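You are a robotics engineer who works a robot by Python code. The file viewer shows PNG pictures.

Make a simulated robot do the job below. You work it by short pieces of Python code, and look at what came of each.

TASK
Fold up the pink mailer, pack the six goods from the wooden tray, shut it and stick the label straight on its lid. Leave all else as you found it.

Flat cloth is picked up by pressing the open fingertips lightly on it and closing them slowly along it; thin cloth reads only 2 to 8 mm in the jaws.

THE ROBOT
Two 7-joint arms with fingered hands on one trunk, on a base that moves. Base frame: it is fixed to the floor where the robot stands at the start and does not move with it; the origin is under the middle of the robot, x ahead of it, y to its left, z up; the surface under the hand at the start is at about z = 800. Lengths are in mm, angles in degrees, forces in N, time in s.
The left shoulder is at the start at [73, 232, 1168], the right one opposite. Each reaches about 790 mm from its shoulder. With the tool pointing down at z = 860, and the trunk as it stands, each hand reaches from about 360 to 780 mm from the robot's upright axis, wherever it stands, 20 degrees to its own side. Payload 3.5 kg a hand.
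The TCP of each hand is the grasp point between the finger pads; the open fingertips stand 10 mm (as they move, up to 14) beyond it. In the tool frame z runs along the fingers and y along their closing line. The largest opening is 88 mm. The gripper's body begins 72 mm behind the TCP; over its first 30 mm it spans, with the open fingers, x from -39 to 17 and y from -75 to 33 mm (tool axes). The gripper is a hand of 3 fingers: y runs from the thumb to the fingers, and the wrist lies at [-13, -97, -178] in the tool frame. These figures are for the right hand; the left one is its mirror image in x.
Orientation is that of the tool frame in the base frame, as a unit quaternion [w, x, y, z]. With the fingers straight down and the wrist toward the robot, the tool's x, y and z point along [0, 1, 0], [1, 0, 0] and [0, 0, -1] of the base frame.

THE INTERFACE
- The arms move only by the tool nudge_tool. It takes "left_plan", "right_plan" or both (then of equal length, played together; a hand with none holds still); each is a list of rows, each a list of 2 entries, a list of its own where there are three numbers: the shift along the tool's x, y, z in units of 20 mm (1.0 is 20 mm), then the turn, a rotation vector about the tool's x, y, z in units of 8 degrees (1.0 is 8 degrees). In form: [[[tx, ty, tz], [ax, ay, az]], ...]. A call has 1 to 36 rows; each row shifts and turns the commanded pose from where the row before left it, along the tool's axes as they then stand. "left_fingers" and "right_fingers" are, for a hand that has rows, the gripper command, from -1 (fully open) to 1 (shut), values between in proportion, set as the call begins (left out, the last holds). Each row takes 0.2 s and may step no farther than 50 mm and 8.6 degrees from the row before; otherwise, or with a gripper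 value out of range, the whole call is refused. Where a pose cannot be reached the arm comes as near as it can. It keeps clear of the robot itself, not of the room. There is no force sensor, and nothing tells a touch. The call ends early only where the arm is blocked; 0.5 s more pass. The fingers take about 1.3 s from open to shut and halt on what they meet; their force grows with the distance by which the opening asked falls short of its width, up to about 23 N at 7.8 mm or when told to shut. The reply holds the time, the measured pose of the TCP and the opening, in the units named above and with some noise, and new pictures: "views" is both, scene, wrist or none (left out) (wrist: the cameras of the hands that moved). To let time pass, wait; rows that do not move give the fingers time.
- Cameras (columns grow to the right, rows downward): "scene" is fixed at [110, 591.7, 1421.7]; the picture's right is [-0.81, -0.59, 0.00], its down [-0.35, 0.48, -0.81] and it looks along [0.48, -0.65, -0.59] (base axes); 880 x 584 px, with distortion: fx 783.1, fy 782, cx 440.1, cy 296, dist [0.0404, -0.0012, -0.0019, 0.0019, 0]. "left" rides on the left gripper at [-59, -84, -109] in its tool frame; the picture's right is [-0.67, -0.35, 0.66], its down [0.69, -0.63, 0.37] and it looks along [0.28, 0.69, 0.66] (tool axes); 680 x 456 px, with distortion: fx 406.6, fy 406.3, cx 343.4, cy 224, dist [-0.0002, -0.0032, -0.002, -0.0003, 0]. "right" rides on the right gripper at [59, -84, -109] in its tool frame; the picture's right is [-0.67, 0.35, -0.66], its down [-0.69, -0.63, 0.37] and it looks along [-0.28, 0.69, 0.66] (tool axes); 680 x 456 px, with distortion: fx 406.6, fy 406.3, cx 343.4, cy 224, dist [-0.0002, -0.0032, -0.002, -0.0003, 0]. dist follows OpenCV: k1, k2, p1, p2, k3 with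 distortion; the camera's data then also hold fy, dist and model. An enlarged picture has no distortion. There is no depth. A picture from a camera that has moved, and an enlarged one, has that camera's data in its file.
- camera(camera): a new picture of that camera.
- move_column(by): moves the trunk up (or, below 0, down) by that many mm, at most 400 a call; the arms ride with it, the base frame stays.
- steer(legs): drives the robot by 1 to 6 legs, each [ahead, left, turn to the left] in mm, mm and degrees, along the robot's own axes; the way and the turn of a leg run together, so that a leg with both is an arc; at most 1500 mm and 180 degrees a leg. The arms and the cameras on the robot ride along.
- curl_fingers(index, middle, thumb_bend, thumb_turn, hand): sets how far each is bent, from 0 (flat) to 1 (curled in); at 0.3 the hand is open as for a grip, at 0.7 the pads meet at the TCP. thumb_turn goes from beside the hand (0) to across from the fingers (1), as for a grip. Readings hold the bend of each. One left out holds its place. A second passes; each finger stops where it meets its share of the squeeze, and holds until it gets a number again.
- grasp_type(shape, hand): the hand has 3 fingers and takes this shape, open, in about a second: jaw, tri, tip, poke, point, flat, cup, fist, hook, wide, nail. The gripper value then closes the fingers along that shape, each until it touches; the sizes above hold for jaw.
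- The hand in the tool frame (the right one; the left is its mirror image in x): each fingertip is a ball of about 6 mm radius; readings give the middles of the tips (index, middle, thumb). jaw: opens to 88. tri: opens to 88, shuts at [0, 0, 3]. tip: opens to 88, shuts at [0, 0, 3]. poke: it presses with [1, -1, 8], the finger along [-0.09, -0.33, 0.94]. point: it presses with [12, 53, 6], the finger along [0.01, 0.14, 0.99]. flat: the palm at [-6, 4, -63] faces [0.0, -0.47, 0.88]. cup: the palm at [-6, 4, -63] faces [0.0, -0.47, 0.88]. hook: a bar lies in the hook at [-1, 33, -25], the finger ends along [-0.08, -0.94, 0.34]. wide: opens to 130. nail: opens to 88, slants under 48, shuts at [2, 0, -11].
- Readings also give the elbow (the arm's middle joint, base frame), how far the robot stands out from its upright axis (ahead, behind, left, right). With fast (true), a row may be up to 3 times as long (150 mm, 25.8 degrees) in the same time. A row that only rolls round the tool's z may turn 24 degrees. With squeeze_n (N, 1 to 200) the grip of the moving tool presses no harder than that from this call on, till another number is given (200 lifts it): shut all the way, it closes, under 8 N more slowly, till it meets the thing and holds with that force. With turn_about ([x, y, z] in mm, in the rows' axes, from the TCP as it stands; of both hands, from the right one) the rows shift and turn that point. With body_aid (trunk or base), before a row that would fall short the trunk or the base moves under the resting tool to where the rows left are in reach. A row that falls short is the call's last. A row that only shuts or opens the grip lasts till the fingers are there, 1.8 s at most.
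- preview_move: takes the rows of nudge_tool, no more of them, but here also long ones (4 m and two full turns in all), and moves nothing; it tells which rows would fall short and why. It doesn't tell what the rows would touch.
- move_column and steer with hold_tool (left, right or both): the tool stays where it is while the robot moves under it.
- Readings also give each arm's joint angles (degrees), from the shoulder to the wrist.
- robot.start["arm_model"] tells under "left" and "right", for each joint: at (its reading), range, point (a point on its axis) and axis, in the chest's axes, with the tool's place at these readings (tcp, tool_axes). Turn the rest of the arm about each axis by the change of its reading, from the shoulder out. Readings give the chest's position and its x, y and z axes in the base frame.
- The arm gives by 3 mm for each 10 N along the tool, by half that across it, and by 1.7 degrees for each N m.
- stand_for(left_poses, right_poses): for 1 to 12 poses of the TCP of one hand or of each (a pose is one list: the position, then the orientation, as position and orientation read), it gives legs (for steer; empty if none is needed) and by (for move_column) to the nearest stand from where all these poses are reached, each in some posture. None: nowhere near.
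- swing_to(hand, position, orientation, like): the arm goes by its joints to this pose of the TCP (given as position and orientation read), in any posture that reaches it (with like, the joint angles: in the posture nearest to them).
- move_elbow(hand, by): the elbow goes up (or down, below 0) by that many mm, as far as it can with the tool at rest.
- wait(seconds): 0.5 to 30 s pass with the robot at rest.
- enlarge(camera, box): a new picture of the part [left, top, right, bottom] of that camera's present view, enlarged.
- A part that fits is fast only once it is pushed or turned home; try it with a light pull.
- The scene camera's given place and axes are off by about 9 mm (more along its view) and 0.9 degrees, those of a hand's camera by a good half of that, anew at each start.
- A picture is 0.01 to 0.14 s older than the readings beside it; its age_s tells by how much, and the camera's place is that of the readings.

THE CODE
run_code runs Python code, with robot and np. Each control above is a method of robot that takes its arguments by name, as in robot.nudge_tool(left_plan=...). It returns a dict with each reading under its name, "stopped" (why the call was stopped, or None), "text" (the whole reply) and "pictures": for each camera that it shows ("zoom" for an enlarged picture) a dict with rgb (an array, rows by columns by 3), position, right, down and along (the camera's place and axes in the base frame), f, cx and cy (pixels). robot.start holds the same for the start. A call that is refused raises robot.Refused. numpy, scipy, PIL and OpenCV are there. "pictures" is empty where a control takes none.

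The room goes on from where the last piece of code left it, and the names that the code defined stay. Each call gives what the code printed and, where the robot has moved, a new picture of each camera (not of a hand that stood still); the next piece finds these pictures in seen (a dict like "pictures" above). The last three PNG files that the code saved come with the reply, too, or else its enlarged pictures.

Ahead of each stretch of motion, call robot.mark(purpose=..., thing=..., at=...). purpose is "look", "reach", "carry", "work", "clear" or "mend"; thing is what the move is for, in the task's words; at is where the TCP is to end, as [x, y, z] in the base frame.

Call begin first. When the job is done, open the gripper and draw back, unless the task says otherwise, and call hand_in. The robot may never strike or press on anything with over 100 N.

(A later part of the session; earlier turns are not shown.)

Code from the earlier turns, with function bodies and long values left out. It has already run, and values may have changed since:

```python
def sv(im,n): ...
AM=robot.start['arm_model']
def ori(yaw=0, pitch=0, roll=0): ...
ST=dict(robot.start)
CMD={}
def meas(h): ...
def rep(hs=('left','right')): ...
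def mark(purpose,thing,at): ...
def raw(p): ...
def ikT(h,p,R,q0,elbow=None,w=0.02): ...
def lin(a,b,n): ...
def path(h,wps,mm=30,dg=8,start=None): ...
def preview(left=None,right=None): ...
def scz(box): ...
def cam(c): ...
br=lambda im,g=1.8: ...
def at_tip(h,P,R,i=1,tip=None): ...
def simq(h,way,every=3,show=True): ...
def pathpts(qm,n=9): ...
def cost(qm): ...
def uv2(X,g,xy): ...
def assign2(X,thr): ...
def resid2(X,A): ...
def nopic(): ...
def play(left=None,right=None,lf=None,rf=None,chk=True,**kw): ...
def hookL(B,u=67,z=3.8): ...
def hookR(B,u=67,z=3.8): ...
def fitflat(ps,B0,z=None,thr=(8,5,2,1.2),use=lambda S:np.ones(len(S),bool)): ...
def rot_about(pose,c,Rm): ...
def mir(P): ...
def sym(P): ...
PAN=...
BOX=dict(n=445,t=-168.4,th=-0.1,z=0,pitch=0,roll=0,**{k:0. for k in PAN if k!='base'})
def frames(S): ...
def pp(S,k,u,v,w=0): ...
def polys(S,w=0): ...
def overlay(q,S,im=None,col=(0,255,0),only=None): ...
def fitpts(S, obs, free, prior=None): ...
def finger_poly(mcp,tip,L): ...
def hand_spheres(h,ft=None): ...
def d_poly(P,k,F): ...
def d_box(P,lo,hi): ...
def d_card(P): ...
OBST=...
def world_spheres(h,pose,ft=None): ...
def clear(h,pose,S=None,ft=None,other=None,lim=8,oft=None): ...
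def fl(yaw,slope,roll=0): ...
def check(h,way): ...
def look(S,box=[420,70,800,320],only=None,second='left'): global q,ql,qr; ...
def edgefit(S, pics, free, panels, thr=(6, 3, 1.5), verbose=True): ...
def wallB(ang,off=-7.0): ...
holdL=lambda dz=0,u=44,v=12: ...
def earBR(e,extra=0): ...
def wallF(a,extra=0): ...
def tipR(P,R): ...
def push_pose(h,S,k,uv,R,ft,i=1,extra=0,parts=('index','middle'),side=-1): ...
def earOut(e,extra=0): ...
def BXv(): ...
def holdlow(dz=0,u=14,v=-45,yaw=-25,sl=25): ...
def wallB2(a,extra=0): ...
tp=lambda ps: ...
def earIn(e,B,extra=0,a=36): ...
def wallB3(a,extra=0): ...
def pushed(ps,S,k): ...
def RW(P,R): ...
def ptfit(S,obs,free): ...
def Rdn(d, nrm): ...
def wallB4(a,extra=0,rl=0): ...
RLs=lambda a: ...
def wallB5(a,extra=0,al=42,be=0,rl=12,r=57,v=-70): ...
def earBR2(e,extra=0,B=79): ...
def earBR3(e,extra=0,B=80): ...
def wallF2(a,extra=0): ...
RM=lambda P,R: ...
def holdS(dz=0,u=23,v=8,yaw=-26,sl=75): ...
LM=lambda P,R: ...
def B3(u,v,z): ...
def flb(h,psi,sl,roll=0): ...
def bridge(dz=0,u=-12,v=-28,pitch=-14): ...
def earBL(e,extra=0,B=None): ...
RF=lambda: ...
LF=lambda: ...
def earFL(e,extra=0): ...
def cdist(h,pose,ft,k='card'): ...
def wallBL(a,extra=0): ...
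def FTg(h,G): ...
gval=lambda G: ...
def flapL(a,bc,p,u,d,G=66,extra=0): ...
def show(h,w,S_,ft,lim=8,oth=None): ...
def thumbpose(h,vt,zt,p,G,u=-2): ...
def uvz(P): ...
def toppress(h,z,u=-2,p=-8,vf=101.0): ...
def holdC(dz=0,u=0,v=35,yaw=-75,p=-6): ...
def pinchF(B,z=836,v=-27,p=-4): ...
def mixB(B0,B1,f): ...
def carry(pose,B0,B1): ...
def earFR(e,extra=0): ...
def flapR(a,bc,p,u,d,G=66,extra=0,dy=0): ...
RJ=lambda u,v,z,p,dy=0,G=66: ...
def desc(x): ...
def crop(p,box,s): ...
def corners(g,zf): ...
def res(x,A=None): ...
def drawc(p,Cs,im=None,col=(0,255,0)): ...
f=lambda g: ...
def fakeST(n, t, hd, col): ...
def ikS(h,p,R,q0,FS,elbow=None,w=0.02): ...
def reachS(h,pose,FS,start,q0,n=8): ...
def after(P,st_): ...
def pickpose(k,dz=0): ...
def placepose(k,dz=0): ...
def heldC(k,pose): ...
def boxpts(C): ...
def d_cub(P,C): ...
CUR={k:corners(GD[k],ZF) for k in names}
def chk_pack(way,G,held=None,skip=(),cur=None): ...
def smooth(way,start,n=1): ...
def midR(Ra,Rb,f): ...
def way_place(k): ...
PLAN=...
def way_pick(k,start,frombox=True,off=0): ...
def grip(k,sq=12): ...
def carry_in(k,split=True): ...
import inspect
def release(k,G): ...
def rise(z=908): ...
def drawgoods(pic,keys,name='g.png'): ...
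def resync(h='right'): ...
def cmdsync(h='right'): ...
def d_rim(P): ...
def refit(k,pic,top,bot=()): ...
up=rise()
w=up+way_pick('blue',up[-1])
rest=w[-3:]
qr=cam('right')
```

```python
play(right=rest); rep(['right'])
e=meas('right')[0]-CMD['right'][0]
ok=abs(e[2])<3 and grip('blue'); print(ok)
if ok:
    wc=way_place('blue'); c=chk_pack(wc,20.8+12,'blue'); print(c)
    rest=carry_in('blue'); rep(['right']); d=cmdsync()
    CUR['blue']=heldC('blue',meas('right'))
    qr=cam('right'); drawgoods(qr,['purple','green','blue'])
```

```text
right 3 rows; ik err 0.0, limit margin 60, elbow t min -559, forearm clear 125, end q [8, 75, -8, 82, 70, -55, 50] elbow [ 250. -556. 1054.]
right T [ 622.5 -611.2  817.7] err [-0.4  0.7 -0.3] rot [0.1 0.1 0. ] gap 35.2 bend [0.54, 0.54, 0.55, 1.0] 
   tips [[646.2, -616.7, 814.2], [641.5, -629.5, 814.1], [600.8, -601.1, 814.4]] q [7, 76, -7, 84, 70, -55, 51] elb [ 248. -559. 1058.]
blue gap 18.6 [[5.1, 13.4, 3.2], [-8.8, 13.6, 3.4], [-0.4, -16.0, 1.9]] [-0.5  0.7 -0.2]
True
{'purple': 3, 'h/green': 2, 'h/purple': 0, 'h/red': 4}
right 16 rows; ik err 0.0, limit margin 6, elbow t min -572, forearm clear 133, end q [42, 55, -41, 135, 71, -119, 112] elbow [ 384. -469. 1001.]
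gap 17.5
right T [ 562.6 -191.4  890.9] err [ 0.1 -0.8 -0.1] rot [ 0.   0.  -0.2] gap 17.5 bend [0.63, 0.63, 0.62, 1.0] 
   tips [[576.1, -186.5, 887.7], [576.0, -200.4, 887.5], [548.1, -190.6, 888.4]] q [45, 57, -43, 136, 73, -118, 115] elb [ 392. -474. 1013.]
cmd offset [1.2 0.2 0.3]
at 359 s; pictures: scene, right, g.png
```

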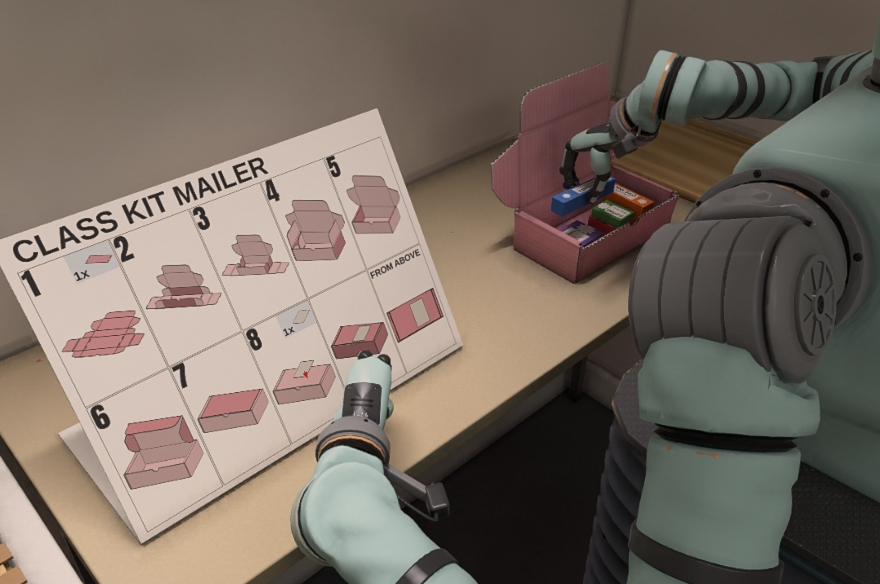

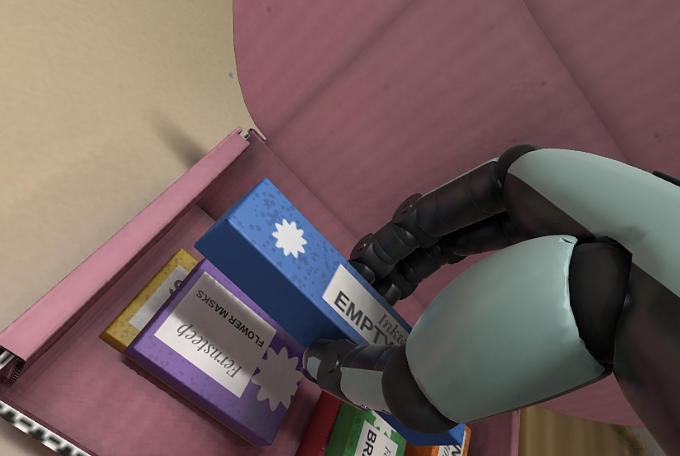

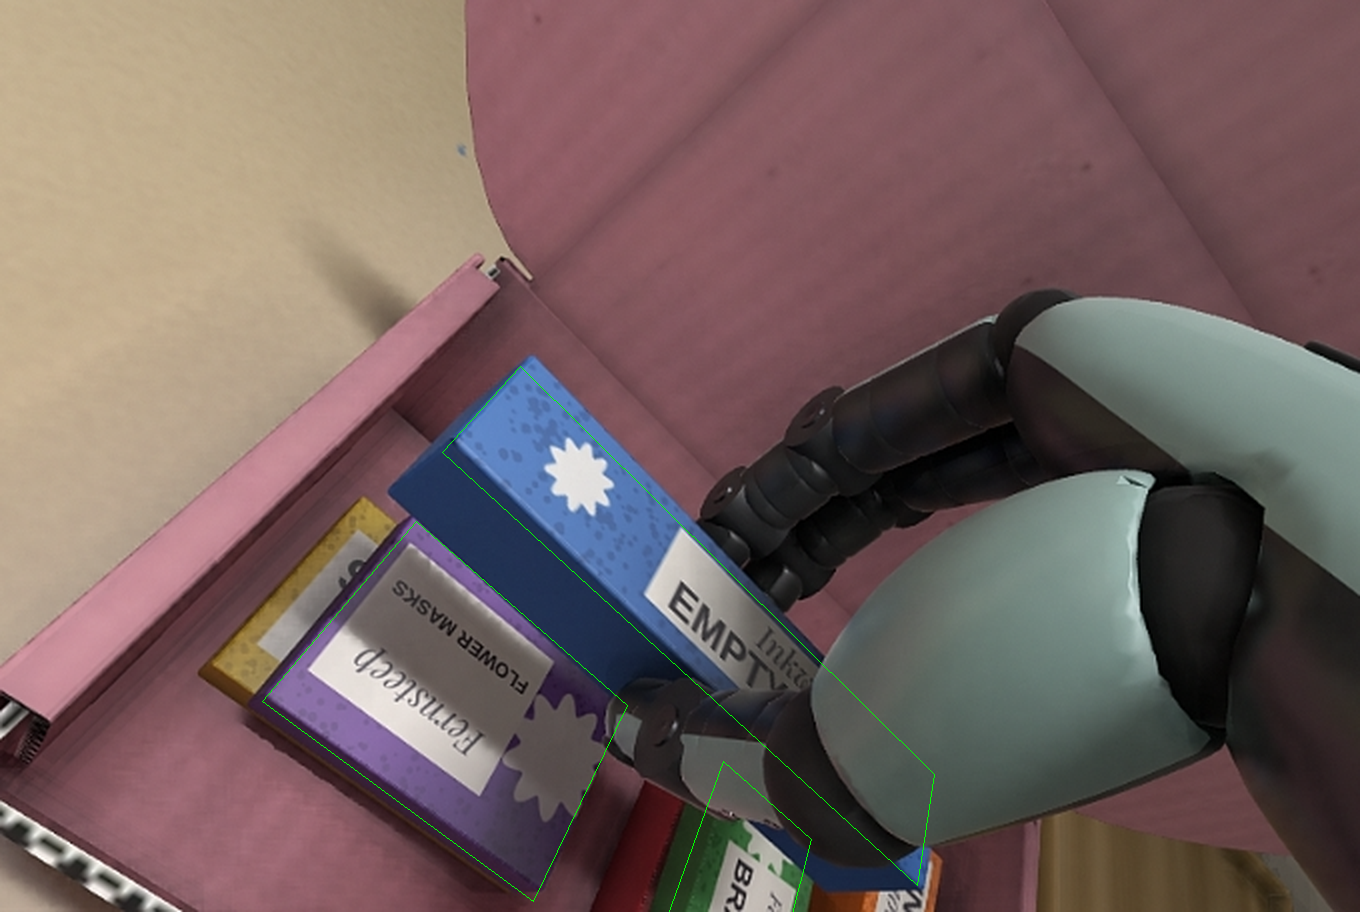

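```python
play(right=rest); rep(['right']); d=cmdsync()
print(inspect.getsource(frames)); print(PAN); print(BOX)
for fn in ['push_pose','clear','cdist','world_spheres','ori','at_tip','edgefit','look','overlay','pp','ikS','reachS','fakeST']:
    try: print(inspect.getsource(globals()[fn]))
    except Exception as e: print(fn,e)
```

```text
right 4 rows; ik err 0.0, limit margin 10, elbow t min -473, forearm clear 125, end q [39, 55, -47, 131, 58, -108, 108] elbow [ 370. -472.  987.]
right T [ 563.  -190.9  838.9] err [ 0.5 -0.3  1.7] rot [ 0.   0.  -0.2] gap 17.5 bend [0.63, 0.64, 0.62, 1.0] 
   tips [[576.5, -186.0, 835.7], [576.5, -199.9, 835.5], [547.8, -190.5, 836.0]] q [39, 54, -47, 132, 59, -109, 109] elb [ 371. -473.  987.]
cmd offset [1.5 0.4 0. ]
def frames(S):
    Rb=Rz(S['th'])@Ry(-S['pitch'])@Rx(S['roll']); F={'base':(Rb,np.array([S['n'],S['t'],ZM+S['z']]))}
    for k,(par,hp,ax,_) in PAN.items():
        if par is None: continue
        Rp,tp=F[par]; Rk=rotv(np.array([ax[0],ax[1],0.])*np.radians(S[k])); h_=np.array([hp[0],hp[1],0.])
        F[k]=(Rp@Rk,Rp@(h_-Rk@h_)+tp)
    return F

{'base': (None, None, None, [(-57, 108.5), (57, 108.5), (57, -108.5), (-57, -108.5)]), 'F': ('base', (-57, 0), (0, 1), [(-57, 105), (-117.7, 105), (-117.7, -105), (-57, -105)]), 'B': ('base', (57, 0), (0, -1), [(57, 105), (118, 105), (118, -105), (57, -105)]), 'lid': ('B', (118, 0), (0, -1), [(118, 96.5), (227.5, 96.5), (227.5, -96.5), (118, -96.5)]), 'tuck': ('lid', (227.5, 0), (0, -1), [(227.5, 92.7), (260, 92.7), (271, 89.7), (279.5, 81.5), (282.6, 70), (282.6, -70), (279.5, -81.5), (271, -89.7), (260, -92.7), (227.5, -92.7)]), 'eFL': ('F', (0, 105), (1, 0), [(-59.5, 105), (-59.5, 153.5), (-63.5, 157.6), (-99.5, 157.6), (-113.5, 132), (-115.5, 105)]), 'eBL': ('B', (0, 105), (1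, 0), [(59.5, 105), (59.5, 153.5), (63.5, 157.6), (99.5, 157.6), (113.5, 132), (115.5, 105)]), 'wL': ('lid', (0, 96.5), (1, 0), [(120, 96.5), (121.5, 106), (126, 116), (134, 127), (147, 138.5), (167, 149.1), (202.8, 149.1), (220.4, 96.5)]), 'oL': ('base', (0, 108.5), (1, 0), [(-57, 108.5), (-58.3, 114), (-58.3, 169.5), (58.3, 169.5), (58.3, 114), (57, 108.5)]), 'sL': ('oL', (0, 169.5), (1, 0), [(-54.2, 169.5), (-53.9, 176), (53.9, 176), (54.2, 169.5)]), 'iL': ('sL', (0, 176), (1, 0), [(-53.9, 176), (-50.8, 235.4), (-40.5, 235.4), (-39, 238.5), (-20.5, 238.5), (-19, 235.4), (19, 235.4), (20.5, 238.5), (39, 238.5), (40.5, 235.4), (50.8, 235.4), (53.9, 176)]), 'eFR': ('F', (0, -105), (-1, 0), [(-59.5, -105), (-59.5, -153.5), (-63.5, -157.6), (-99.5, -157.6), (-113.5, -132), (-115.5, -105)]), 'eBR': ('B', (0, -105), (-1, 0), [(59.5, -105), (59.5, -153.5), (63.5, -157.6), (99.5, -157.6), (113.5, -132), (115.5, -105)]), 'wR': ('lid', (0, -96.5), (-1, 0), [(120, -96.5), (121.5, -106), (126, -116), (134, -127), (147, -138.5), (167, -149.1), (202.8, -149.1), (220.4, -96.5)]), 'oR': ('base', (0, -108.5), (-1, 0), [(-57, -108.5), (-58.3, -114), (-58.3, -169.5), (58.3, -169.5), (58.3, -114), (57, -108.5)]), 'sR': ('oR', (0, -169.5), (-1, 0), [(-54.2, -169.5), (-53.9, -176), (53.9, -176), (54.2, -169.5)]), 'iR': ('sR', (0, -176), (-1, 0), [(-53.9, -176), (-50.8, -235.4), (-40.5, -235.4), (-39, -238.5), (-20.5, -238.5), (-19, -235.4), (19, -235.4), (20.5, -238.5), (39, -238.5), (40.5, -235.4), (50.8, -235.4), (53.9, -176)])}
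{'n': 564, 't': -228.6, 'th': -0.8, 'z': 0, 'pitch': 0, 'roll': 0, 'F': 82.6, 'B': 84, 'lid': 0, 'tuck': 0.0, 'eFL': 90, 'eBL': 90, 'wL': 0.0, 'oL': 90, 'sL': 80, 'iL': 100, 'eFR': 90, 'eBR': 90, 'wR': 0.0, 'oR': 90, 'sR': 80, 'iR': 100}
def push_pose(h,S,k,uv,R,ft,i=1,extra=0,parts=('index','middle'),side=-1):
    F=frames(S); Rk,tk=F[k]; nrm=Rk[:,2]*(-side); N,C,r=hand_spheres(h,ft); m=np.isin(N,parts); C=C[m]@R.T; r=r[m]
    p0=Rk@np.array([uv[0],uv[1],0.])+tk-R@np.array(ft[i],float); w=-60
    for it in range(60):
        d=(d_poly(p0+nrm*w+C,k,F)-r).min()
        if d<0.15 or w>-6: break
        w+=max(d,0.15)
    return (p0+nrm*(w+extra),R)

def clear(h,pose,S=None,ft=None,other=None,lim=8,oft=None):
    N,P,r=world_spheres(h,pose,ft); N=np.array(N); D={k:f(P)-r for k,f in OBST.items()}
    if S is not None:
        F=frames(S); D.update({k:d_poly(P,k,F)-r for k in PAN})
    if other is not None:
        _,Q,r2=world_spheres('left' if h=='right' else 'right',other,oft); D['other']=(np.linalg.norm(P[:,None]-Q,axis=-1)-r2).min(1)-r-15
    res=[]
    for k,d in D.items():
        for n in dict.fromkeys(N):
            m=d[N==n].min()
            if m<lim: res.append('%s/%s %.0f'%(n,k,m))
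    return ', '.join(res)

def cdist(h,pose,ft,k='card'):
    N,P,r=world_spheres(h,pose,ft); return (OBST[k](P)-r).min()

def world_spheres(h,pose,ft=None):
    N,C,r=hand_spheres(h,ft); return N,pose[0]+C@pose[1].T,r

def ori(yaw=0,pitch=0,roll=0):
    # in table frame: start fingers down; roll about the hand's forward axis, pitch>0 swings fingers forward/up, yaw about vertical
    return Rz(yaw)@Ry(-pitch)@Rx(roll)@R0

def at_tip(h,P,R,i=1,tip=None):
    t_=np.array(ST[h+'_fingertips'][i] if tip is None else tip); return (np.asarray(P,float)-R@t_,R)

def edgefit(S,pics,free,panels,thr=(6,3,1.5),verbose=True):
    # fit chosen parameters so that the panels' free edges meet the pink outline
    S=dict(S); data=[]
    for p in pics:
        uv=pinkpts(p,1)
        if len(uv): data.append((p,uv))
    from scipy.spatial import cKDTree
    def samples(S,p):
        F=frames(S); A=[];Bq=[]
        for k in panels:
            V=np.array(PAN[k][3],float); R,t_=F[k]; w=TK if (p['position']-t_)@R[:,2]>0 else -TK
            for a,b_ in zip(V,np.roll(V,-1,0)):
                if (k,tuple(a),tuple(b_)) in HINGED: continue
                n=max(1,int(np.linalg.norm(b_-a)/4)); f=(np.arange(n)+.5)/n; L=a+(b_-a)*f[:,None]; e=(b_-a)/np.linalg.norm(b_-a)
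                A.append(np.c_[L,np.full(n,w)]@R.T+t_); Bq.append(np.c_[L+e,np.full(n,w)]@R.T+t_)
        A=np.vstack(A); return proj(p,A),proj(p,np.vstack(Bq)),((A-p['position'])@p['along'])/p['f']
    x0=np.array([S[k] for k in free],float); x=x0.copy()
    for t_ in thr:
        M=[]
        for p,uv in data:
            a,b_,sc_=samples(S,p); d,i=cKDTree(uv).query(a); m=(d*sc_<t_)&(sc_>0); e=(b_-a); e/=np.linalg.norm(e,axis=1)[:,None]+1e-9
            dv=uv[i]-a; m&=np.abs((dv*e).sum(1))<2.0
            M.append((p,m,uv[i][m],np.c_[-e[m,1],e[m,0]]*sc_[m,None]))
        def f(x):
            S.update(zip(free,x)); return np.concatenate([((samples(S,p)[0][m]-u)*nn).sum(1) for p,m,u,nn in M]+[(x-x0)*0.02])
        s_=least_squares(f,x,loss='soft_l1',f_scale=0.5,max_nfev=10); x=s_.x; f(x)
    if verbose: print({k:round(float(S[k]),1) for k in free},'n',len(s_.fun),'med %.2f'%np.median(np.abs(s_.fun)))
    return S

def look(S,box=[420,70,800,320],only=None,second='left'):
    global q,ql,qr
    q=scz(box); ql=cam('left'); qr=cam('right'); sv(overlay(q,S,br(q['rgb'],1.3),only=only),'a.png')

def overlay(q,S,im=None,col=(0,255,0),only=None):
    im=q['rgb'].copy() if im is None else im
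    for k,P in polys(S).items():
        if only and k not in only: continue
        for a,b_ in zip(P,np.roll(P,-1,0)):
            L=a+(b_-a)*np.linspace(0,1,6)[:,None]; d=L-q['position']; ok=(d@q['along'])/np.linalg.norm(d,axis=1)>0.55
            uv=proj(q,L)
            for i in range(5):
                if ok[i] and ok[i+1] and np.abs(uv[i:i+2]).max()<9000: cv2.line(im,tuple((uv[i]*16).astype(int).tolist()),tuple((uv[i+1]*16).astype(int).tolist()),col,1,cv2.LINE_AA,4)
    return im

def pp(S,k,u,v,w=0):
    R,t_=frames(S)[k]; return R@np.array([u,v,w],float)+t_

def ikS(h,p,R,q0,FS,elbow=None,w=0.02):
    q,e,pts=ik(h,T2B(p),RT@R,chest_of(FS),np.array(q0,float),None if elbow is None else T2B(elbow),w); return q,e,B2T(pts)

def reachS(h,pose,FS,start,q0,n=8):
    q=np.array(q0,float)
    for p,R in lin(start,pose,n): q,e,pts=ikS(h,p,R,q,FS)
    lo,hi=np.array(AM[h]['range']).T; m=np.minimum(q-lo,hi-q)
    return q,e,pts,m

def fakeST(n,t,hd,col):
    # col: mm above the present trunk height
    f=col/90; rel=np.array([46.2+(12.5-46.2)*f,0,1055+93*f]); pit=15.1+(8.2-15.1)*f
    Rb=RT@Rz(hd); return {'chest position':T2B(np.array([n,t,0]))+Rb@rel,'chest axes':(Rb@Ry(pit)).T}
at 360 s; pictures: scene, right
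```

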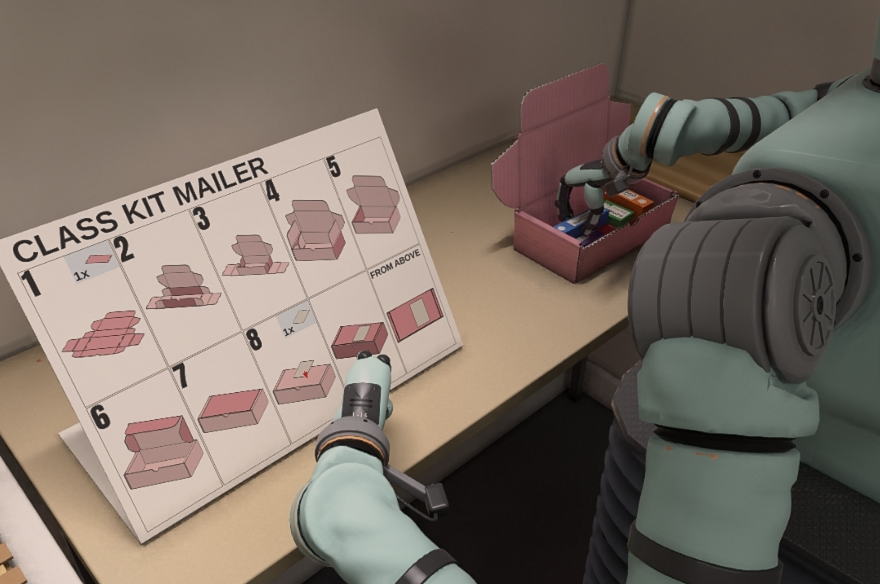

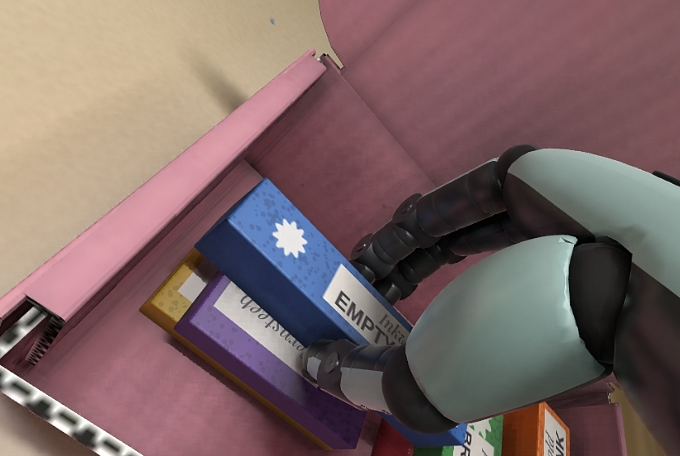

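```python
def wframe(S,h,thv=None):
    k='wL' if h=='left' else 'wR'; sg=1 if h=='left' else -1
    if thv is not None: S=dict(S); S[k]=thv
    R,t_=frames(S)[k]; return R[:,0],R[:,1]*sg,-R[:,2]
def wpose(S,h,s,d,sig,psi,gam):
    k='wL' if h=='left' else 'wR'; sg=1 if h=='left' else -1
    P=pp(S,k,118+s,sg*(96.5+d)); es,ed,nw=wframe(S,h,S[k]+gam)
    y=sig*nw; z=-(np.cos(np.radians(psi))*es+np.sin(np.radians(psi))*ed); R=np.c_[np.cross(y,z),y,z]
    return (P-R@np.array([0,0,3.]),R)
def SB(th,al,B=None,tk=0):
    S=dict(BOX); S['wL']=S['wR']=th; 
    if B is not None: S['B']=B
    S['lid']=180-al-S['B']; S['tuck']=tk; return S
def hclear(h,pose,S,ft,skip=()):
    N,P,r=world_spheres(h,pose,ft); F=frames(S); N=np.array(N); o={}
    for k in('lid','tuck','F','B','sL','sR','oL','oR','wL','wR'):
        if k in skip: continue
        d=d_poly(P,k,F)-r; i=d.argmin(); o[k+'/'+N[i]]=d[i]
    for k in('card','table'):
        d=OBST[k](P)-r; i=d.argmin(); o[k+'/'+N[i]]=d[i]
    return o
def hh(pl,pr,fl_,fr_):
    _,P,r=world_spheres('left',pl,fl_); _,Q,r2=world_spheres('right',pr,fr_); return (np.linalg.norm(P[:,None]-Q,axis=-1)-r[:,None]-r2).min()
for sig in(1,-1):
  for (th,al) in((0,96),(45,94),(90,92),(90,65),(90,42)):
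    for psi in(0,25,50,75,100):
      row=[]
      for gam in(-25,0,25):
        if th==0 and gam<0: continue
        S=SB(th,al); ps={h:wpose(S,h,72,38,sig,psi,gam) for h in('left','right')}
        o={}
        for h in ps: 
            for k,v in hclear(h,ps[h],S,FTg(h,15),skip=('wL','wR')).items(): o[k]=min(o.get(k,99),v)
        o['hands']=hh(ps['left'],ps['right'],FTg('left',15),FTg('right',15)); k=min(o,key=o.get); row.append('g%d %s %.0f'%(gam,k,o[k]))
      print(sig,th,al,'psi',psi,row)
```

```text
1 0 96 psi 0 ['g0 tuck/palm 26', 'g25 tuck/thumb 20']
1 0 96 psi 25 ['g0 lid/index 28', 'g25 lid/thumb 29']
1 0 96 psi 50 ['g0 lid/index 30', 'g25 lid/thumb 30']
1 0 96 psi 75 ['g0 card/wrist 0', 'g25 lid/thumb 30']
1 0 96 psi 100 ['g0 card/wrist -26', 'g25 lid/thumb 30']
1 45 94 psi 0 ['g-25 tuck/palm 20', 'g0 hands -21', 'g25 hands -37']
1 45 94 psi 25 ['g-25 lid/index 25', 'g0 lid/index 28', 'g25 hands 15']
1 45 94 psi 50 ['g-25 lid/index 26', 'g0 lid/index 29', 'g25 lid/thumb 29']
1 45 94 psi 75 ['g-25 lid/index 28', 'g0 lid/index 31', 'g25 lid/thumb 29']
1 45 94 psi 100 ['g-25 lid/middle 27', 'g0 lid/middle 31', 'g25 F/wrist 21']
1 90 92 psi 0 ['g-25 hands -82', 'g0 hands -109', 'g25 hands -104']
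1 90 92 psi 25 ['g-25 hands -31', 'g0 hands -109', 'g25 hands -82']
1 90 92 psi 50 ['g-25 hands 19', 'g0 hands -109', 'g25 hands -67']
1 90 92 psi 75 ['g-25 lid/index 28', 'g0 hands -109', 'g25 hands -60']
1 90 92 psi 100 ['g-25 F/palm 23', 'g0 hands -109', 'g25 hands -63']
1 90 65 psi 0 ['g-25 hands -82', 'g0 hands -109', 'g25 hands -104']
1 90 65 psi 25 ['g-25 hands -31', 'g0 hands -109', 'g25 hands -82']
1 90 65 psi 50 ['g-25 hands 19', 'g0 hands -109', 'g25 hands -67']
1 90 65 psi 75 ['g-25 F/palm 18', 'g0 hands -109', 'g25 hands -60']
1 90 65 psi 100 ['g-25 table/wrist -47', 'g0 hands -109', 'g25 hands -63']
1 90 42 psi 0 ['g-25 hands -82', 'g0 hands -109', 'g25 hands -104']
1 90 42 psi 25 ['g-25 hands -31', 'g0 hands -109', 'g25 hands -82']
1 90 42 psi 50 ['g-25 table/wrist -1', 'g0 hands -109', 'g25 hands -67']
1 90 42 psi 75 ['g-25 table/wrist -44', 'g0 hands -109', 'g25 hands -60']
1 90 42 psi 100 ['g-25 table/wrist -24', 'g0 hands -109', 'g25 hands -63']
-1 0 96 psi 0 ['g0 tuck/palm 15', 'g25 tuck/palm 14']
-1 0 96 psi 25 ['g0 lid/middle 25', 'g25 lid/middle 21']
-1 0 96 psi 50 ['g0 lid/middle 27', 'g25 card/wrist -25']
-1 0 96 psi 75 ['g0 card/wrist 6', 'g25 card/wrist -39']
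-1 0 96 psi 100 ['g0 card/wrist -17', 'g25 card/wrist -12']
-1 45 94 psi 0 ['g-25 tuck/palm 11', 'g0 tuck/palm 14', 'g25 tuck/palm 11']
-1 45 94 psi 25 ['g-25 lid/middle 28', 'g0 lid/middle 24', 'g25 lid/middle 20']
-1 45 94 psi 50 ['g-25 card/wrist -18', 'g0 card/wrist 10', 'g25 lid/middle 23']
-1 45 94 psi 75 ['g-25 card/wrist -33', 'g0 card/wrist 0', 'g25 lid/middle 26']
-1 45 94 psi 100 ['g-25 card/wrist -4', 'g0 card/wrist -26', 'g25 lid/index 28']
-1 90 92 psi 0 ['g-25 tuck/palm 7', 'g0 tuck/palm 9', 'g25 tuck/palm 5']
-1 90 92 psi 25 ['g-25 lid/middle 27', 'g0 lid/middle 23', 'g25 lid/middle 16']
-1 90 92 psi 50 ['g-25 lid/thumb 29', 'g0 lid/middle 25', 'g25 lid/middle 20']
-1 90 92 psi 75 ['g-25 lid/thumb 29', 'g0 lid/middle 29', 'g25 lid/middle 24']
-1 90 92 psi 100 ['g-25 lid/thumb 29', 'g0 lid/index 30', 'g25 lid/index 28']
-1 90 65 psi 0 ['g-25 tuck/palm 7', 'g0 tuck/palm 9', 'g25 tuck/palm 5']
-1 90 65 psi 25 ['g-25 lid/middle 27', 'g0 lid/middle 23', 'g25 lid/middle 16']
-1 90 65 psi 50 ['g-25 lid/thumb 29', 'g0 lid/middle 25', 'g25 lid/middle 20']
-1 90 65 psi 75 ['g-25 F/palm 20', 'g0 table/camera 9', 'g25 table/camera -3']
-1 90 65 psi 100 ['g-25 table/wrist -13', 'g0 table/wrist -35', 'g25 table/wrist -26']
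-1 90 42 psi 0 ['g-25 tuck/palm 7', 'g0 tuck/palm 9', 'g25 tuck/palm 5']
-1 90 42 psi 25 ['g-25 sL/index 9', 'g0 sL/thumb 11', 'g25 sL/thumb 9']
-1 90 42 psi 50 ['g-25 F/index -5', 'g0 table/camera -16', 'g25 table/camera -22']
-1 90 42 psi 75 ['g-25 table/wrist -19', 'g0 table/wrist -36', 'g25 table/wrist -35']
-1 90 42 psi 100 ['g-25 table/wrist -55', 'g0 table/wrist -39', 'g25 table/wrist -36']
at 360 s; pictures: none, as the robot has not moved
```

```python
def armpts(pts):
    return np.vstack([pts[3]+(pts[5]-pts[3])*np.linspace(0,0.9,8)[:,None],pts[1]+(pts[3]-pts[1])*np.linspace(0.3,1,5)[:,None]]),np.r_[np.linspace(68,45,8),np.full(5,65)]
def trace(h,way,q0=None,FS=None,every=4,label=None):
    q=np.array(ST[h+'_joint angles'] if q0 is None else q0,float); lo,hi=np.array(AM[h]['range']).T; out=[]
    for i,(p,R) in enumerate(way):
        q,e,pts=ikT(h,p,R,q) if FS is None else ikS(h,p,R,q,FS); A,r=armpts(pts); c=(OBST['card'](A)-r).min(); m=np.minimum(q-lo,hi-q); out.append((q,e,pts,c))
        if every and(i%every==0 or i==len(way)-1): print(h[0],i,q.round(0).astype(int),'e %.0f m %.0f(j%d) card %.0f'%(e,m.min(),m.argmin()+1,c),'wr',pts[5].round(0),'elb',pts[3].round(0))
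    return out
def wingway(h,g0=25,g1=0,psi=20,s=70,d=38):
    w=[wpose(SB(th,96-4*th/90),h,s,d,-1,psi,g0+(g1-g0)*th/90) for th in np.linspace(0,90,10)]
    return w+[wpose(SB(90,al),h,s,d,-1,psi,g1) for al in np.linspace(85,42,7)]
for h in('left','right'):
    w=wingway(h); a=CMD[h]
    mid=(np.array([540,-40,1010.]),ori(-90,15)) if h=='left' else (np.array([540,-330,960.]),ori(60,0))
    ap=path(h,[mid,(w[0][0]+[0,0,70],w[0][1]),w[0]],mm=45)
    print(h,len(ap)); o=trace(h,ap+w)
```

```text
left 19
l 0 [-11  36   7 124 119 -53 -53] e 0 m 20(j4) card 177 wr [367. 362. 938.] elb [ 83. 383. 899.]
l 4 [ 30  46 -19 128 100 -66  -7] e 0 m 16(j4) card 132 wr [ 472.  229. 1068.] elb [289. 414. 946.]
l 8 [ 66  32 -37 103 118 -86  -5] e 0 m 41(j4) card 81 wr [ 574.   92. 1156.] elb [ 441.  311. 1027.]
l 12 [  76   21  -37   76  137 -106  -36] e 0 m 27(j5) card 35 wr [ 656.   48. 1159.] elb [ 469.  240. 1054.]
l 16 [  94    5  -37   33  150 -134  -64] e 0 m 14(j5) card 47 wr [ 722.  -10. 1168.] elb [ 478.  134. 1126.]
l 20 [  82    8  -39   47  136 -119  -66] e 0 m 28(j5) card 3 wr [ 703.   -3. 1100.] elb [ 472.  164. 1065.]
l 24 [ 71  15 -41  80 110 -95 -36] e 0 m 38(j2) card 38 wr [ 621.    0. 1107.] elb [ 456.  218. 1016.]
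l 28 [ 69  13 -46  94  81 -88   2] e 0 m 36(j2) card 81 wr [ 551.  -35. 1109.] elb [ 449.  212. 1003.]
l 32 [ 55  15 -58 113  40 -81   3] e 0 m 31(j4) card 97 wr [ 442.  -34. 1041.] elb [407. 234. 942.]
l 35 [ 48  17 -70 114   3 -69   3] e 0 m 30(j4) card 113 wr [390. -33. 960.] elb [372. 249. 910.]
right 22
r 0 [ 37  61 -43 134  60 -98  97] e 0 m 10(j4) card 337 wr [ 465. -232. 1030.] elb [ 356. -497. 1010.]
r 4 [ 27  90 -27 132  85 -55  38] e 0 m 12(j4) card 447 wr [ 479. -346. 1092.] elb [ 290. -559. 1133.]
r 8 [ 15  94  -7 116 135 -66 -25] e 0 m 28(j4) card 516 wr [ 519. -431. 1139.] elb [ 265. -564. 1153.]
r 12 [ 34  80 -16  97 154 -99 -46] e 0 m 10(j5) card 522 wr [ 591. -459. 1146.] elb [ 320. -546. 1102.]
r 16 [  48   70  -19   84  164 -129  -56] e 25 m 0(j5) card 507 wr [ 646. -453. 1156.] elb [ 375. -513. 1082.]
r 20 [  58   70  -37   76  164 -133  -82] e 45 m 0(j5) card 486 wr [ 678. -435. 1135.] elb [ 400. -499. 1103.]
r 24 [  49   66  -26   75  164 -134  -71] e 9 m 0(j5) card 502 wr [ 668. -458. 1103.] elb [ 386. -501. 1068.]
r 28 [  30   71  -10   96  144 -103  -59] e 0 m 20(j5) card 511 wr [ 595. -453. 1108.] elb [ 324. -533. 1054.]
r 32 [ 12  69   4 117 117 -79 -45] e 0 m 27(j4) card 499 wr [ 516. -421. 1097.] elb [ 266. -545. 1029.]
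r 36 [-10  43  17 131  94 -65 -75] e 0 m 13(j4) card 509 wr [ 416. -420. 1016.] elb [ 151. -485.  925.]
r 38 [ -15   28   18  129   96  -57 -105] e 0 m 15(j4) card 505 wr [ 384. -420.  960.] elb [ 106. -426.  889.]
at 360 s; pictures: none, as the robot has not moved
```

```python
def swivels(h,pose,FS=None,n=14,seed=0):
    rng=np.random.default_rng(seed); lo,hi=np.array(AM[h]['range']).T; out=[]
    for i in range(n):
        q0=np.array(ST[h+'_joint angles'],float)+rng.normal(0,1,7)*[30,30,35,20,50,30,60]
        q,e,pts=ikT(h,*pose,q0) if FS is None else ikS(h,*pose,q0,FS)
        if e<1.5:
            A,r=armpts(pts); out.append((q.round(0).astype(int).tolist(),round(np.minimum(q-lo,hi-q).min()),round((OBST['card'](A)-r).min()),pts[3].round(0).tolist()))
    return sorted(out,key=lambda a:a[3][2])
for h in('left','right'):
  for g0,psi in((25,0),(40,0),(40,15)):
    o=[a for a in swivels(h,wpose(SB(0,96),h,72,38,-1,psi,g0)) if a[0][5]<0]; print(h,g0,psi); [print('   ',a) for a in o[::3]]
def wingway2(h,g0=20,g1=-25,psi=50,psi2=25,s=70,d=38):
    w=[wpose(SB(th,96-4*th/90),h,s,d,1,psi,g0+(g1-g0)*th/90) for th in np.linspace(0,90,10)]
    return w+[wpose(SB(90,al),h,s,d,1,psi+(psi2-psi)*(92-al)/50,g1) for al in np.linspace(85,42,7)]
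for h in('left','right'):
    w=wingway2(h); mid=(np.array([530,20,960.]),ori(-30,30)) if h=='left' else (np.array([540,-330,960.]),ori(0,0))
    ap=path(h,[mid,(w[0][0]-w[0][1][:,2]*50,w[0][1]),w[0]],mm=45); print(h,len(ap)); o=trace(h,ap+w)
```

```text
left 25 0
left 40 0
left 40 15
    ([79, -8, 0, 42, 110, -145, -46], 15, 19, [451.0, 107.0, 1047.0])
    ([81, 2, -25, 42, 125, -127, -54], 25, 9, [466.0, 140.0, 1061.0])
    ([82, 3, -30, 43, 128, -124, -55], 26, 8, [468.0, 145.0, 1065.0])
    ([85, 7, -42, 43, 136, -116, -60], 28, 6, [474.0, 157.0, 1079.0])
    ([90, 12, -61, 43, 150, -106, -68], 14, 8, [481.0, 168.0, 1105.0])
right 25 0
right 40 0
right 40 15
left 17
l 0 [-14  30   7 128 108 -47 -48] e 0 m 16(j4) card 190 wr [348. 344. 932.] elb [ 64. 356. 888.]
l 4 [  7   1 -14 144  46 -88  13] e 0 m 0(j4) card 200 wr [ 377.  164. 1039.] elb [183. 204. 832.]
l 8 [  17  -21  -16  133   29 -102   34] e 0 m 2(j2) card 175 wr [ 424.   92. 1074.] elb [229.  91. 863.]
l 12 [  27  -23  -12  120   26 -104   68] e 0 m 0(j2) card 137 wr [ 474.   61. 1082.] elb [271.  80. 880.]
l 16 [ 31 -21 -15 106  21 -93  86] e 0 m 2(j2) card 109 wr [ 509.   11. 1052.] elb [287.  85. 884.]
l 20 [ 26 -23 -27 109   1 -95 103] e 0 m 0(j2) card 163 wr [ 463.  -33. 1052.] elb [260.  75. 879.]
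l 24 [  30  -23  -41  101  -12 -111  139] e 0 m 0(j2) card 189 wr [ 427. -112. 1049.] elb [272.  68. 887.]
l 28 [  36  -19  -54   92  -11 -126  168] e 0 m 4(j7) card 173 wr [ 393. -162. 1009.] elb [294.  80. 890.]
l 32 [  23  -20  -60   83  -44 -109  172] e 0 m 0(j7) card 211 wr [ 356. -176.  921.] elb [238.  81. 869.]
l 33 [ 15 -23 -57  79 -62 -99 172] e 1 m 0(j2) card 232 wr [ 352. -179.  897.] elb [207.  68. 870.]
right 14
r 0 [  38   61  -42  135   63 -106  107] e 0 m 9(j4) card 338 wr [ 461. -230. 1040.] elb [ 358. -497. 1012.]
r 4 [ 22 104 -18 140  78 -69  89] e 0 m 4(j4) card 467 wr [ 443. -343. 1138.] elb [ 264. -557. 1204.]
r 8 [ 19 117 -32 124  82 -19  79] e 0 m 20(j4) card 535 wr [ 475. -442. 1117.] elb [ 246. -541. 1260.]
r 12 [ 43 108 -62 114 128  -6  36] e 0 m 30(j4) card 551 wr [ 497. -485. 1069.] elb [ 261. -555. 1216.]
r 16 [ -5  94  -7 122  48 -28 123] e 0 m 22(j4) card 524 wr [ 471. -438. 1053.] elb [ 234. -570. 1150.]
r 20 [ -1  78  -5 137  40 -72 153] e 0 m 7(j4) card 471 wr [ 429. -362. 1050.] elb [ 224. -564. 1067.]
r 24 [   8   62  -18  144   32 -107  172] e 0 m 0(j4) card 414 wr [ 405. -294. 1028.] elb [ 244. -528.  984.]
r 28 [ -7  49 -24 140 -15 -90 168] e 0 m 4(j7) card 402 wr [ 360. -280.  944.] elb [ 166. -491.  929.]
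r 30 [-11  41 -26 133 -36 -82 172] e 0 m 0(j7) card 387 wr [ 351. -271.  897.] elb [ 136. -462.  907.]
at 360 s; pictures: none, as the robot has not moved
```

```python
from scipy.optimize import brentq
def partd(h,pose,ft,S,k,parts):
    N,P,r=world_spheres(h,pose,ft); m=np.isin(N,parts); return (d_poly(P[m],k,frames(S))-r[m]).min()
def fork(h,S,G,d,s,psi,sl_t=0,sl_f=0.5):
    k='wL' if h=='left' else 'wR'; sg=1 if h=='left' else -1; ft=FTg(h,G)
    def po(thh):
        R=wpose(S,h,s,d,-1,psi,thh-S[k])[1]; return push_pose(h,S,k,(118+s,sg*(96.5+d)),R,ft,i=2,extra=-sl_t,parts=('thumb',))
    def f(thh):
        N,P,r=world_spheres(h,po(thh),ft); m=np.isin(N,('index','middle')); Rl,tl=frames(S)['lid']; return (((P[m]-tl)@Rl[:,2])-r[m]-1.2).min()-sl_f
    thh=brentq(f,30,150,xtol=0.05); return po(thh),thh
for G,psi in((80,15),(80,25),(95,20)):
  print('G',G,'psi',psi)
  for th,d,slt,slf in((0,44,5,5),(0,44,0,0.5),(30,43,0,.5),(60,41,0,.5),(92,38,0,.5)):
    S=SB(th,96); ps={}; o={}
    for h in('left','right'):
        ps[h],thh=fork(h,S,G,d,74,psi,slt,slf)
        for k,v in hclear(h,ps[h],S,FTg(h,G),skip=('wL','wR','lid')).items(): o[k]=min(o.get(k,99),v)
    print('  ',th,'thh %.0f'%thh,uvz(ps['right'][0]).round(0),{k:round(v) for k,v in o.items() if v<25},'palm/wing %.0f'%partd('right',ps['right'],FTg('right',G),S,'wR',('palm','index','middle')),'palm/lid %.0f'%partd('right',ps['right'],FTg('right',G),S,'lid',('palm','thumb')),'hands %.0f'%hh(ps['left'],ps['right'],FTg('left',G),FTg('right',G)))
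```

```text
G 80 psi 15
   0 thh 60 [  71. -106.  937.] {'tuck/palm': 2} palm/wing 26 palm/lid 31 hands 106
   0 thh 68 [  70. -104.  937.] {'tuck/palm': 0} palm/wing 28 palm/lid 29 hands 96
   30 thh 84 [  58. -101.  938.] {'tuck/palm': 7} palm/wing 30 palm/lid 32 hands 84
   60 thh 98 [ 48. -90. 940.] {'tuck/middle': 5} palm/wing 38 palm/lid 33 hands 62
   92 thh 105 [ 43. -70. 940.] {'tuck/middle': 5} palm/wing 56 palm/lid 33 hands 25
G 80 psi 25
   0 thh 58 [  72. -107.  937.] {'tuck/palm': 14} palm/wing 24 palm/lid 34 hands 112
   0 thh 65 [  72. -105.  937.] {'tuck/palm': 12} palm/wing 26 palm/lid 33 hands 102
   30 thh 83 [  59. -103.  938.] {'tuck/middle': 13} palm/wing 29 palm/lid 36 hands 89
   60 thh 98 [ 49. -91. 939.] {'tuck/middle': 10} palm/wing 37 palm/lid 37 hands 64
   92 thh 106 [ 44. -70. 940.] {'tuck/middle': 8} palm/wing 54 palm/lid 33 hands 24
G 95 psi 20
   0 thh 63 [ 72. -98. 937.] {'tuck/palm': 3} palm/wing 33 palm/lid 28 hands 81
   0 thh 70 [ 71. -96. 937.] {'tuck/palm': 2} palm/wing 34 palm/lid 26 hands 73
   30 thh 84 [ 59. -95. 938.] {'tuck/middle': 10} palm/wing 43 palm/lid 31 hands 68
   60 thh 96 [ 49. -85. 939.] {'tuck/middle': 9} palm/wing 52 palm/lid 34 hands 47
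   92 thh 104 [ 43. -64. 940.] {'tuck/middle': 8} palm/wing 60 palm/lid 33 hands 7
at 360 s; pictures: none, as the robot has not moved
```

```python
GW=76; PS=27; SW=72
def fork2(h,S,G,d,s=SW,psi=PS,sl_t=0,sl_f=0.5,cap=95):
    k='wL' if h=='left' else 'wR'; sg=1 if h=='left' else -1
    po,thh=fork(h,S,G,d,s,psi,sl_t,sl_f)
    if thh>cap:
        R=wpose(S,h,s,d,-1,psi,cap-S[k])[1]; po=push_pose(h,S,k,(118+s,sg*(96.5+d)),R,FTg(h,G),i=2,extra=-sl_t,parts=('thumb',))
    return po
def stage1(al0=96):
    A={};Bw={};C={};D={}
    for h in('left','right'):
        A[h]=fork2(h,SB(0,al0),GW,44,sl_t=5,sl_f=5)
        Bw[h]=[fork2(h,SB(th,al0),GW,44-7*th/92) for th in(0,12,25,38,52,66,80,92)]
        pin=wpose(SB(91,al0),h,SW,37,-1,PS,1)
        C[h]=lin(Bw[h][-1],pin,5)
        D[h]=[wpose(SB(91,al),h,SW,37,-1,PS+3*(al0-al)/50,1) for al in np.linspace(al0,45,8)[1:]]
    return A,Bw,C,D
A_,B_,C_,D_=stage1()
AP={}
up=[(CMD['right'][0]+[0,0,z],CMD['right'][1]) for z in(7,25,50)]
for h in('left','right'):
    a=A_[h]; pre=(a[0]-a[1][:,2]*55,a[1])
    if h=='right': w=up+smooth(path(h,[(np.array([556,-260,940.]),midR(up[-1][1],a[1],0.45)),pre],start=up[-1],mm=45,dg=8.3),up[-1])
    else: w=smooth(path(h,[(np.array([490,90,930.]),midR(CMD[h][1],a[1],0.35)),(np.array([540,-50,985.]),midR(CMD[h][1],a[1],0.75)),pre],mm=45,dg=8.3),CMD[h])
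    AP[h]=w+[(a[0]-a[1][:,2]*x,a[1]) for x in(28,10,0)]
    print(h,len(AP[h])); o=trace(h,AP[h]+B_[h]+C_[h]+D_[h],every=3)
    oo={}
    for w_ in AP[h]:
        for k,v in hclear(h,w_,BOX,FTg(h,GW)).items(): oo[k]=min(oo.get(k,99),v)
    print({k:round(v) for k,v in oo.items() if v<30})
S=SB(91,45); print({k:round(v) for k,v in hclear('right',D_['right'][-1],S,FTg('right',15)).items() if v<30})
for tk in(30,45,55,65): S['tuck']=tk; print(tk,{k:round(v) for k,v in hclear('right',D_['right'][-1],S,FTg('right',15)).items() if 'tuck' in k})
```

```text
left 15
l 0 [-13  33   8 124 121 -54 -58] e 0 m 20(j4) card 179 wr [360. 360. 929.] elb [ 75. 371. 893.]
l 3 [  8  39  -9 133  99 -59 -35] e 0 m 11(j4) card 159 wr [ 415.  263. 1007.] elb [186. 395. 896.]
l 6 [ 37  36 -25 126  98 -72 -23] e 0 m 18(j4) card 121 wr [ 484.  172. 1074.] elb [329. 366. 930.]
l 9 [ 62  27 -36 104 109 -84 -29] e 0 m 40(j4) card 73 wr [ 567.   75. 1129.] elb [432. 291. 996.]
l 12 [ 75  15 -39  73 115 -94 -48] e 0 m 38(j2) card 26 wr [ 648.    6. 1124.] elb [ 465.  210. 1036.]
l 15 [ 72  13 -41  73 106 -88 -44] e 0 m 36(j2) card 28 wr [ 640.   -5. 1100.] elb [ 459.  205. 1022.]
l 18 [ 70  15 -45  88  84 -83 -11] e 0 m 38(j2) card 65 wr [ 580.  -24. 1106.] elb [ 454.  216. 1011.]
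l 21 [ 71  11 -49  92  74 -87   7] e 0 m 34(j2) card 85 wr [ 545.  -59. 1110.] elb [ 454.  195. 1011.]
l 24 [ 71  11 -48  92  75 -87   6] e 0 m 34(j2) card 86 wr [ 543.  -56. 1110.] elb [ 453.  198. 1010.]
l 27 [ 69  14 -48  95  78 -87   4] e 0 m 37(j2) card 85 wr [ 545.  -38. 1111.] elb [ 452.  213. 1007.]
l 30 [ 59  15 -57 112  45 -83   6] e 0 m 32(j4) card 93 wr [ 455.  -37. 1058.] elb [421. 230. 959.]
l 33 [ 51  17 -71 115   5 -73   8] e 0 m 29(j4) card 106 wr [392. -36. 975.] elb [386. 246. 922.]
l 34 [ 49  17 -75 113  -9 -70  11] e 0 m 31(j4) card 111 wr [379. -36. 943.] elb [376. 250. 914.]
{'tuck/middle': 17, 'lid/middle': 5, 'wL/thumb': 4, 'tuck/palm': 18}
right 22
r 0 [  39   55  -46  132   60 -109  109] e 0 m 12(j4) card 307 wr [ 465. -202. 1022.] elb [ 372. -471.  988.]
r 3 [  42   61  -40  137   68 -106  100] e 0 m 7(j4) card 338 wr [ 462. -223. 1070.] elb [ 373. -492. 1022.]
r 6 [ 32  76 -29 138  68 -74  61] e 0 m 6(j4) card 401 wr [ 461. -289. 1085.] elb [ 321. -539. 1070.]
r 9 [ 22  89 -20 132  89 -47  12] e 0 m 12(j4) card 454 wr [ 477. -351. 1102.] elb [ 282. -561. 1126.]
r 12 [ 20  83 -10 118 124 -60 -35] e 0 m 26(j4) card 487 wr [ 523. -404. 1115.] elb [ 281. -559. 1101.]
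r 15 [ 30  78 -12 102 145 -86 -57] e 0 m 19(j5) card 510 wr [ 578. -445. 1131.] elb [ 313. -546. 1084.]
r 18 [  44   74  -20   84  161 -115  -69] e 0 m 3(j5) card 515 wr [ 633. -473. 1149.] elb [ 357. -526. 1090.]
r 21 [  43   67  -21   81  153 -112  -73] e 0 m 11(j5) card 507 wr [ 649. -459. 1098.] elb [ 369. -510. 1058.]
r 24 [ 31  72 -13  98 135 -88 -60] e 0 m 29(j5) card 503 wr [ 593. -444. 1104.] elb [ 324. -535. 1058.]
r 27 [ 24  76 -10 112 117 -72 -40] e 0 m 32(j4) card 483 wr [ 546. -409. 1109.] elb [ 298. -548. 1070.]
r 30 [ 24  76 -11 116 115 -71 -37] e 0 m 28(j4) card 472 wr [ 538. -394. 1110.] elb [ 299. -548. 1070.]
r 33 [ 21  77  -8 114 120 -72 -42] e 0 m 30(j4) card 489 wr [ 539. -412. 1111.] elb [ 290. -551. 1072.]
r 36 [  2  69   8 124 104 -63 -52] e 0 m 20(j4) card 505 wr [ 477. -418. 1080.] elb [ 228. -551. 1028.]
r 39 [-14  47  15 132  89 -50 -82] e 0 m 12(j4) card 510 wr [ 404. -416. 1006.] elb [ 136. -499.  944.]
r 41 [ -19   31   15  129   99  -43 -119] e 0 m 15(j4) card 504 wr [ 374. -416.  943.] elb [  90. -436.  902.]
{'lid/middle': 5, 'tuck/palm': 18, 'F/thumb': 15, 'B/middle': 8, 'tuck/middle': 17, 'wR/thumb': 4}
{'lid/middle': 22, 'F/thumb': 23, 'sR/thumb': 16, 'oR/thumb': 18, 'wR/thumb': 0}
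30 {'tuck/palm': 25}
45 {'tuck/palm': 13}
55 {'tuck/palm': 7}
65 {'tuck/middle': -1}
at 360 s; pictures: none, as the robot has not moved
```

```python
q=scz([470,50,710,290]); ql=cam('left'); qr=cam('right')
S=edgefit(BOX,[q],['B','lid','wL','wR','tuck'],['lid','tuck','wL','wR'])
S2=edgefit(BOX,[q],['n','t','th','B'],['lid','tuck','wL','wR','oL','F'])
sv(overlay(q,BOX,br(q['rgb'],1.3),only=['lid','tuck','wL','wR','oL','F','sR']),'a.png')
def retime(w,start,n):
    W=[start]+w; out=[]
    for x in np.linspace(0,len(w),n+1)[1:]:
        i=min(int(x),len(w)-1); f=x-i; out.append((W[i][0]*(1-f)+W[i+1][0]*f,midR(W[i][1],W[i+1][1],f)))
    return out
wl=retime(AP['left'][:-3],CMD['left'],len(AP['right'])-3)+AP['left'][-3:]
preview(left=wl+B_['left']+C_['left'],right=AP['right']+B_['right']+C_['right'])
cmdsync('left')
```

```text
{'B': 85.7, 'lid': -3.6, 'wL': 1.4, 'wR': 0.0, 'tuck': 3.2} n 39 med 0.14
{'n': 569.7, 't': -232.7, 'th': 0.7, 'B': 84.4} n 59 med 0.38
every row is in reach
left fingertips at the last pose, as now bent (base frame): [[560.0, -237.0, 937.0], [574.0, -242.0, 942.0], [565.0, -244.0, 941.0]]
right fingertips at the last pose, as now bent (base frame): [[526.0, -414.0, 935.0], [539.0, -417.0, 940.0], [524.0, -443.0, 937.0]]
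cmd offset [-0.1  0.6  0. ]
at 360 s; pictures: scene, a.png
```

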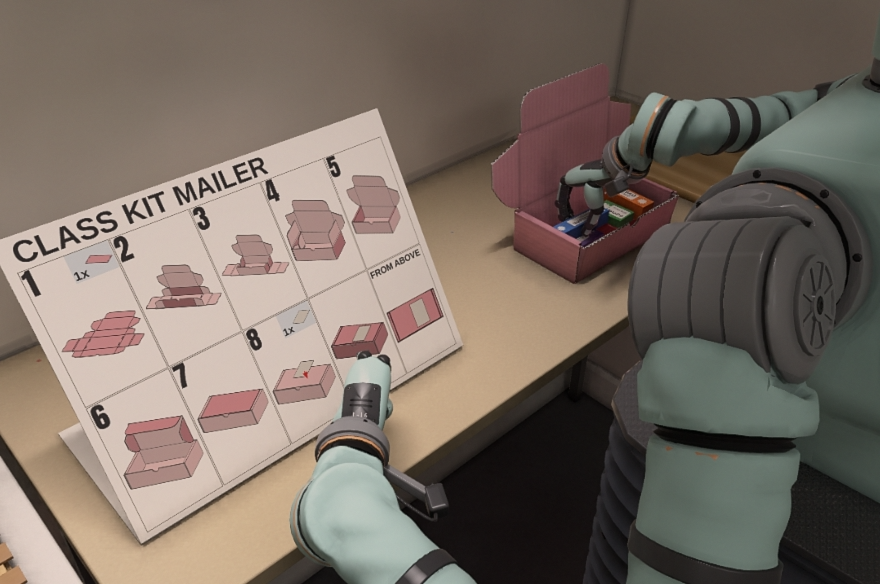

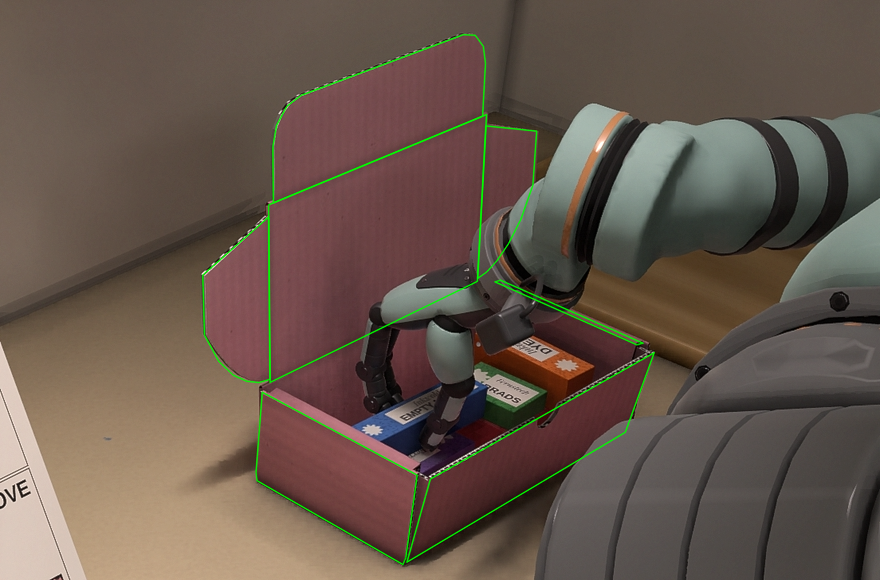

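```python
release('blue',GW)
mark('reach','wings of the mailer lid',A_['right'][0])
play(left=wl[:-3],right=AP['right'][:-3],lf=gval(GW),squeeze_n=200); rep(); dl=cmdsync('left'); dr=cmdsync('right')
look(BOX,[440,20,740,290],only=['lid','tuck','wL','wR'])
sv(np.vstack([overlay(ql,BOX,br(ql['rgb'],1.3),only=['lid','tuck','wL','wR','sL']),overlay(qr,BOX,br(qr['rgb'],1.3),only=['lid','tuck','wL','wR','sR'])]),'b.png')
```

```text
gap 63.3
left 19 rows; ik err 0.0, limit margin 11, elbow t min 222, forearm clear 40, end q [76, 17, -40, 77, 118, -95, -44] elbow [ 470.  222. 1049.]
right 19 rows; ik err 0.0, limit margin 3, elbow t min -562, forearm clear 126, end q [44, 74, -20, 84, 161, -115, -69] elbow [ 357. -526. 1090.]
left T [ 621.8 -106.7  988.8] err [-1.4 -1.3  3.2] rot [-0.2  0.   0.1] gap 65.9 bend [0.41, 0.41, 0.4, 0.99] 
   tips [[598.0, -136.1, 985.8], [607.7, -142.8, 991.5], [645.7, -75.7, 983.6]] q [78, 20, -43, 79, 120, -91, -44] elb [ 473.  230. 1059.]
right T [ 621.5 -355.   983.9] err [ 1.7 -1.7 -1.7] rot [ 0.2 -0.3  0.1] gap 63.7 bend [0.41, 0.41, 0.41, 0.99] 
   tips [[597.3, -326.6, 981.3], [608.7, -318.4, 986.6], [644.7, -386.0, 978.7]] q [44, 76, -22, 86, 162, -112, -72] elb [ 352. -535. 1095.]
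cmd offset [-0.2  0.3 -0.1]
cmd offset [ 0.5  0.4 -0.3]
at 366 s; pictures: scene, right, left, a.png, b.png
```

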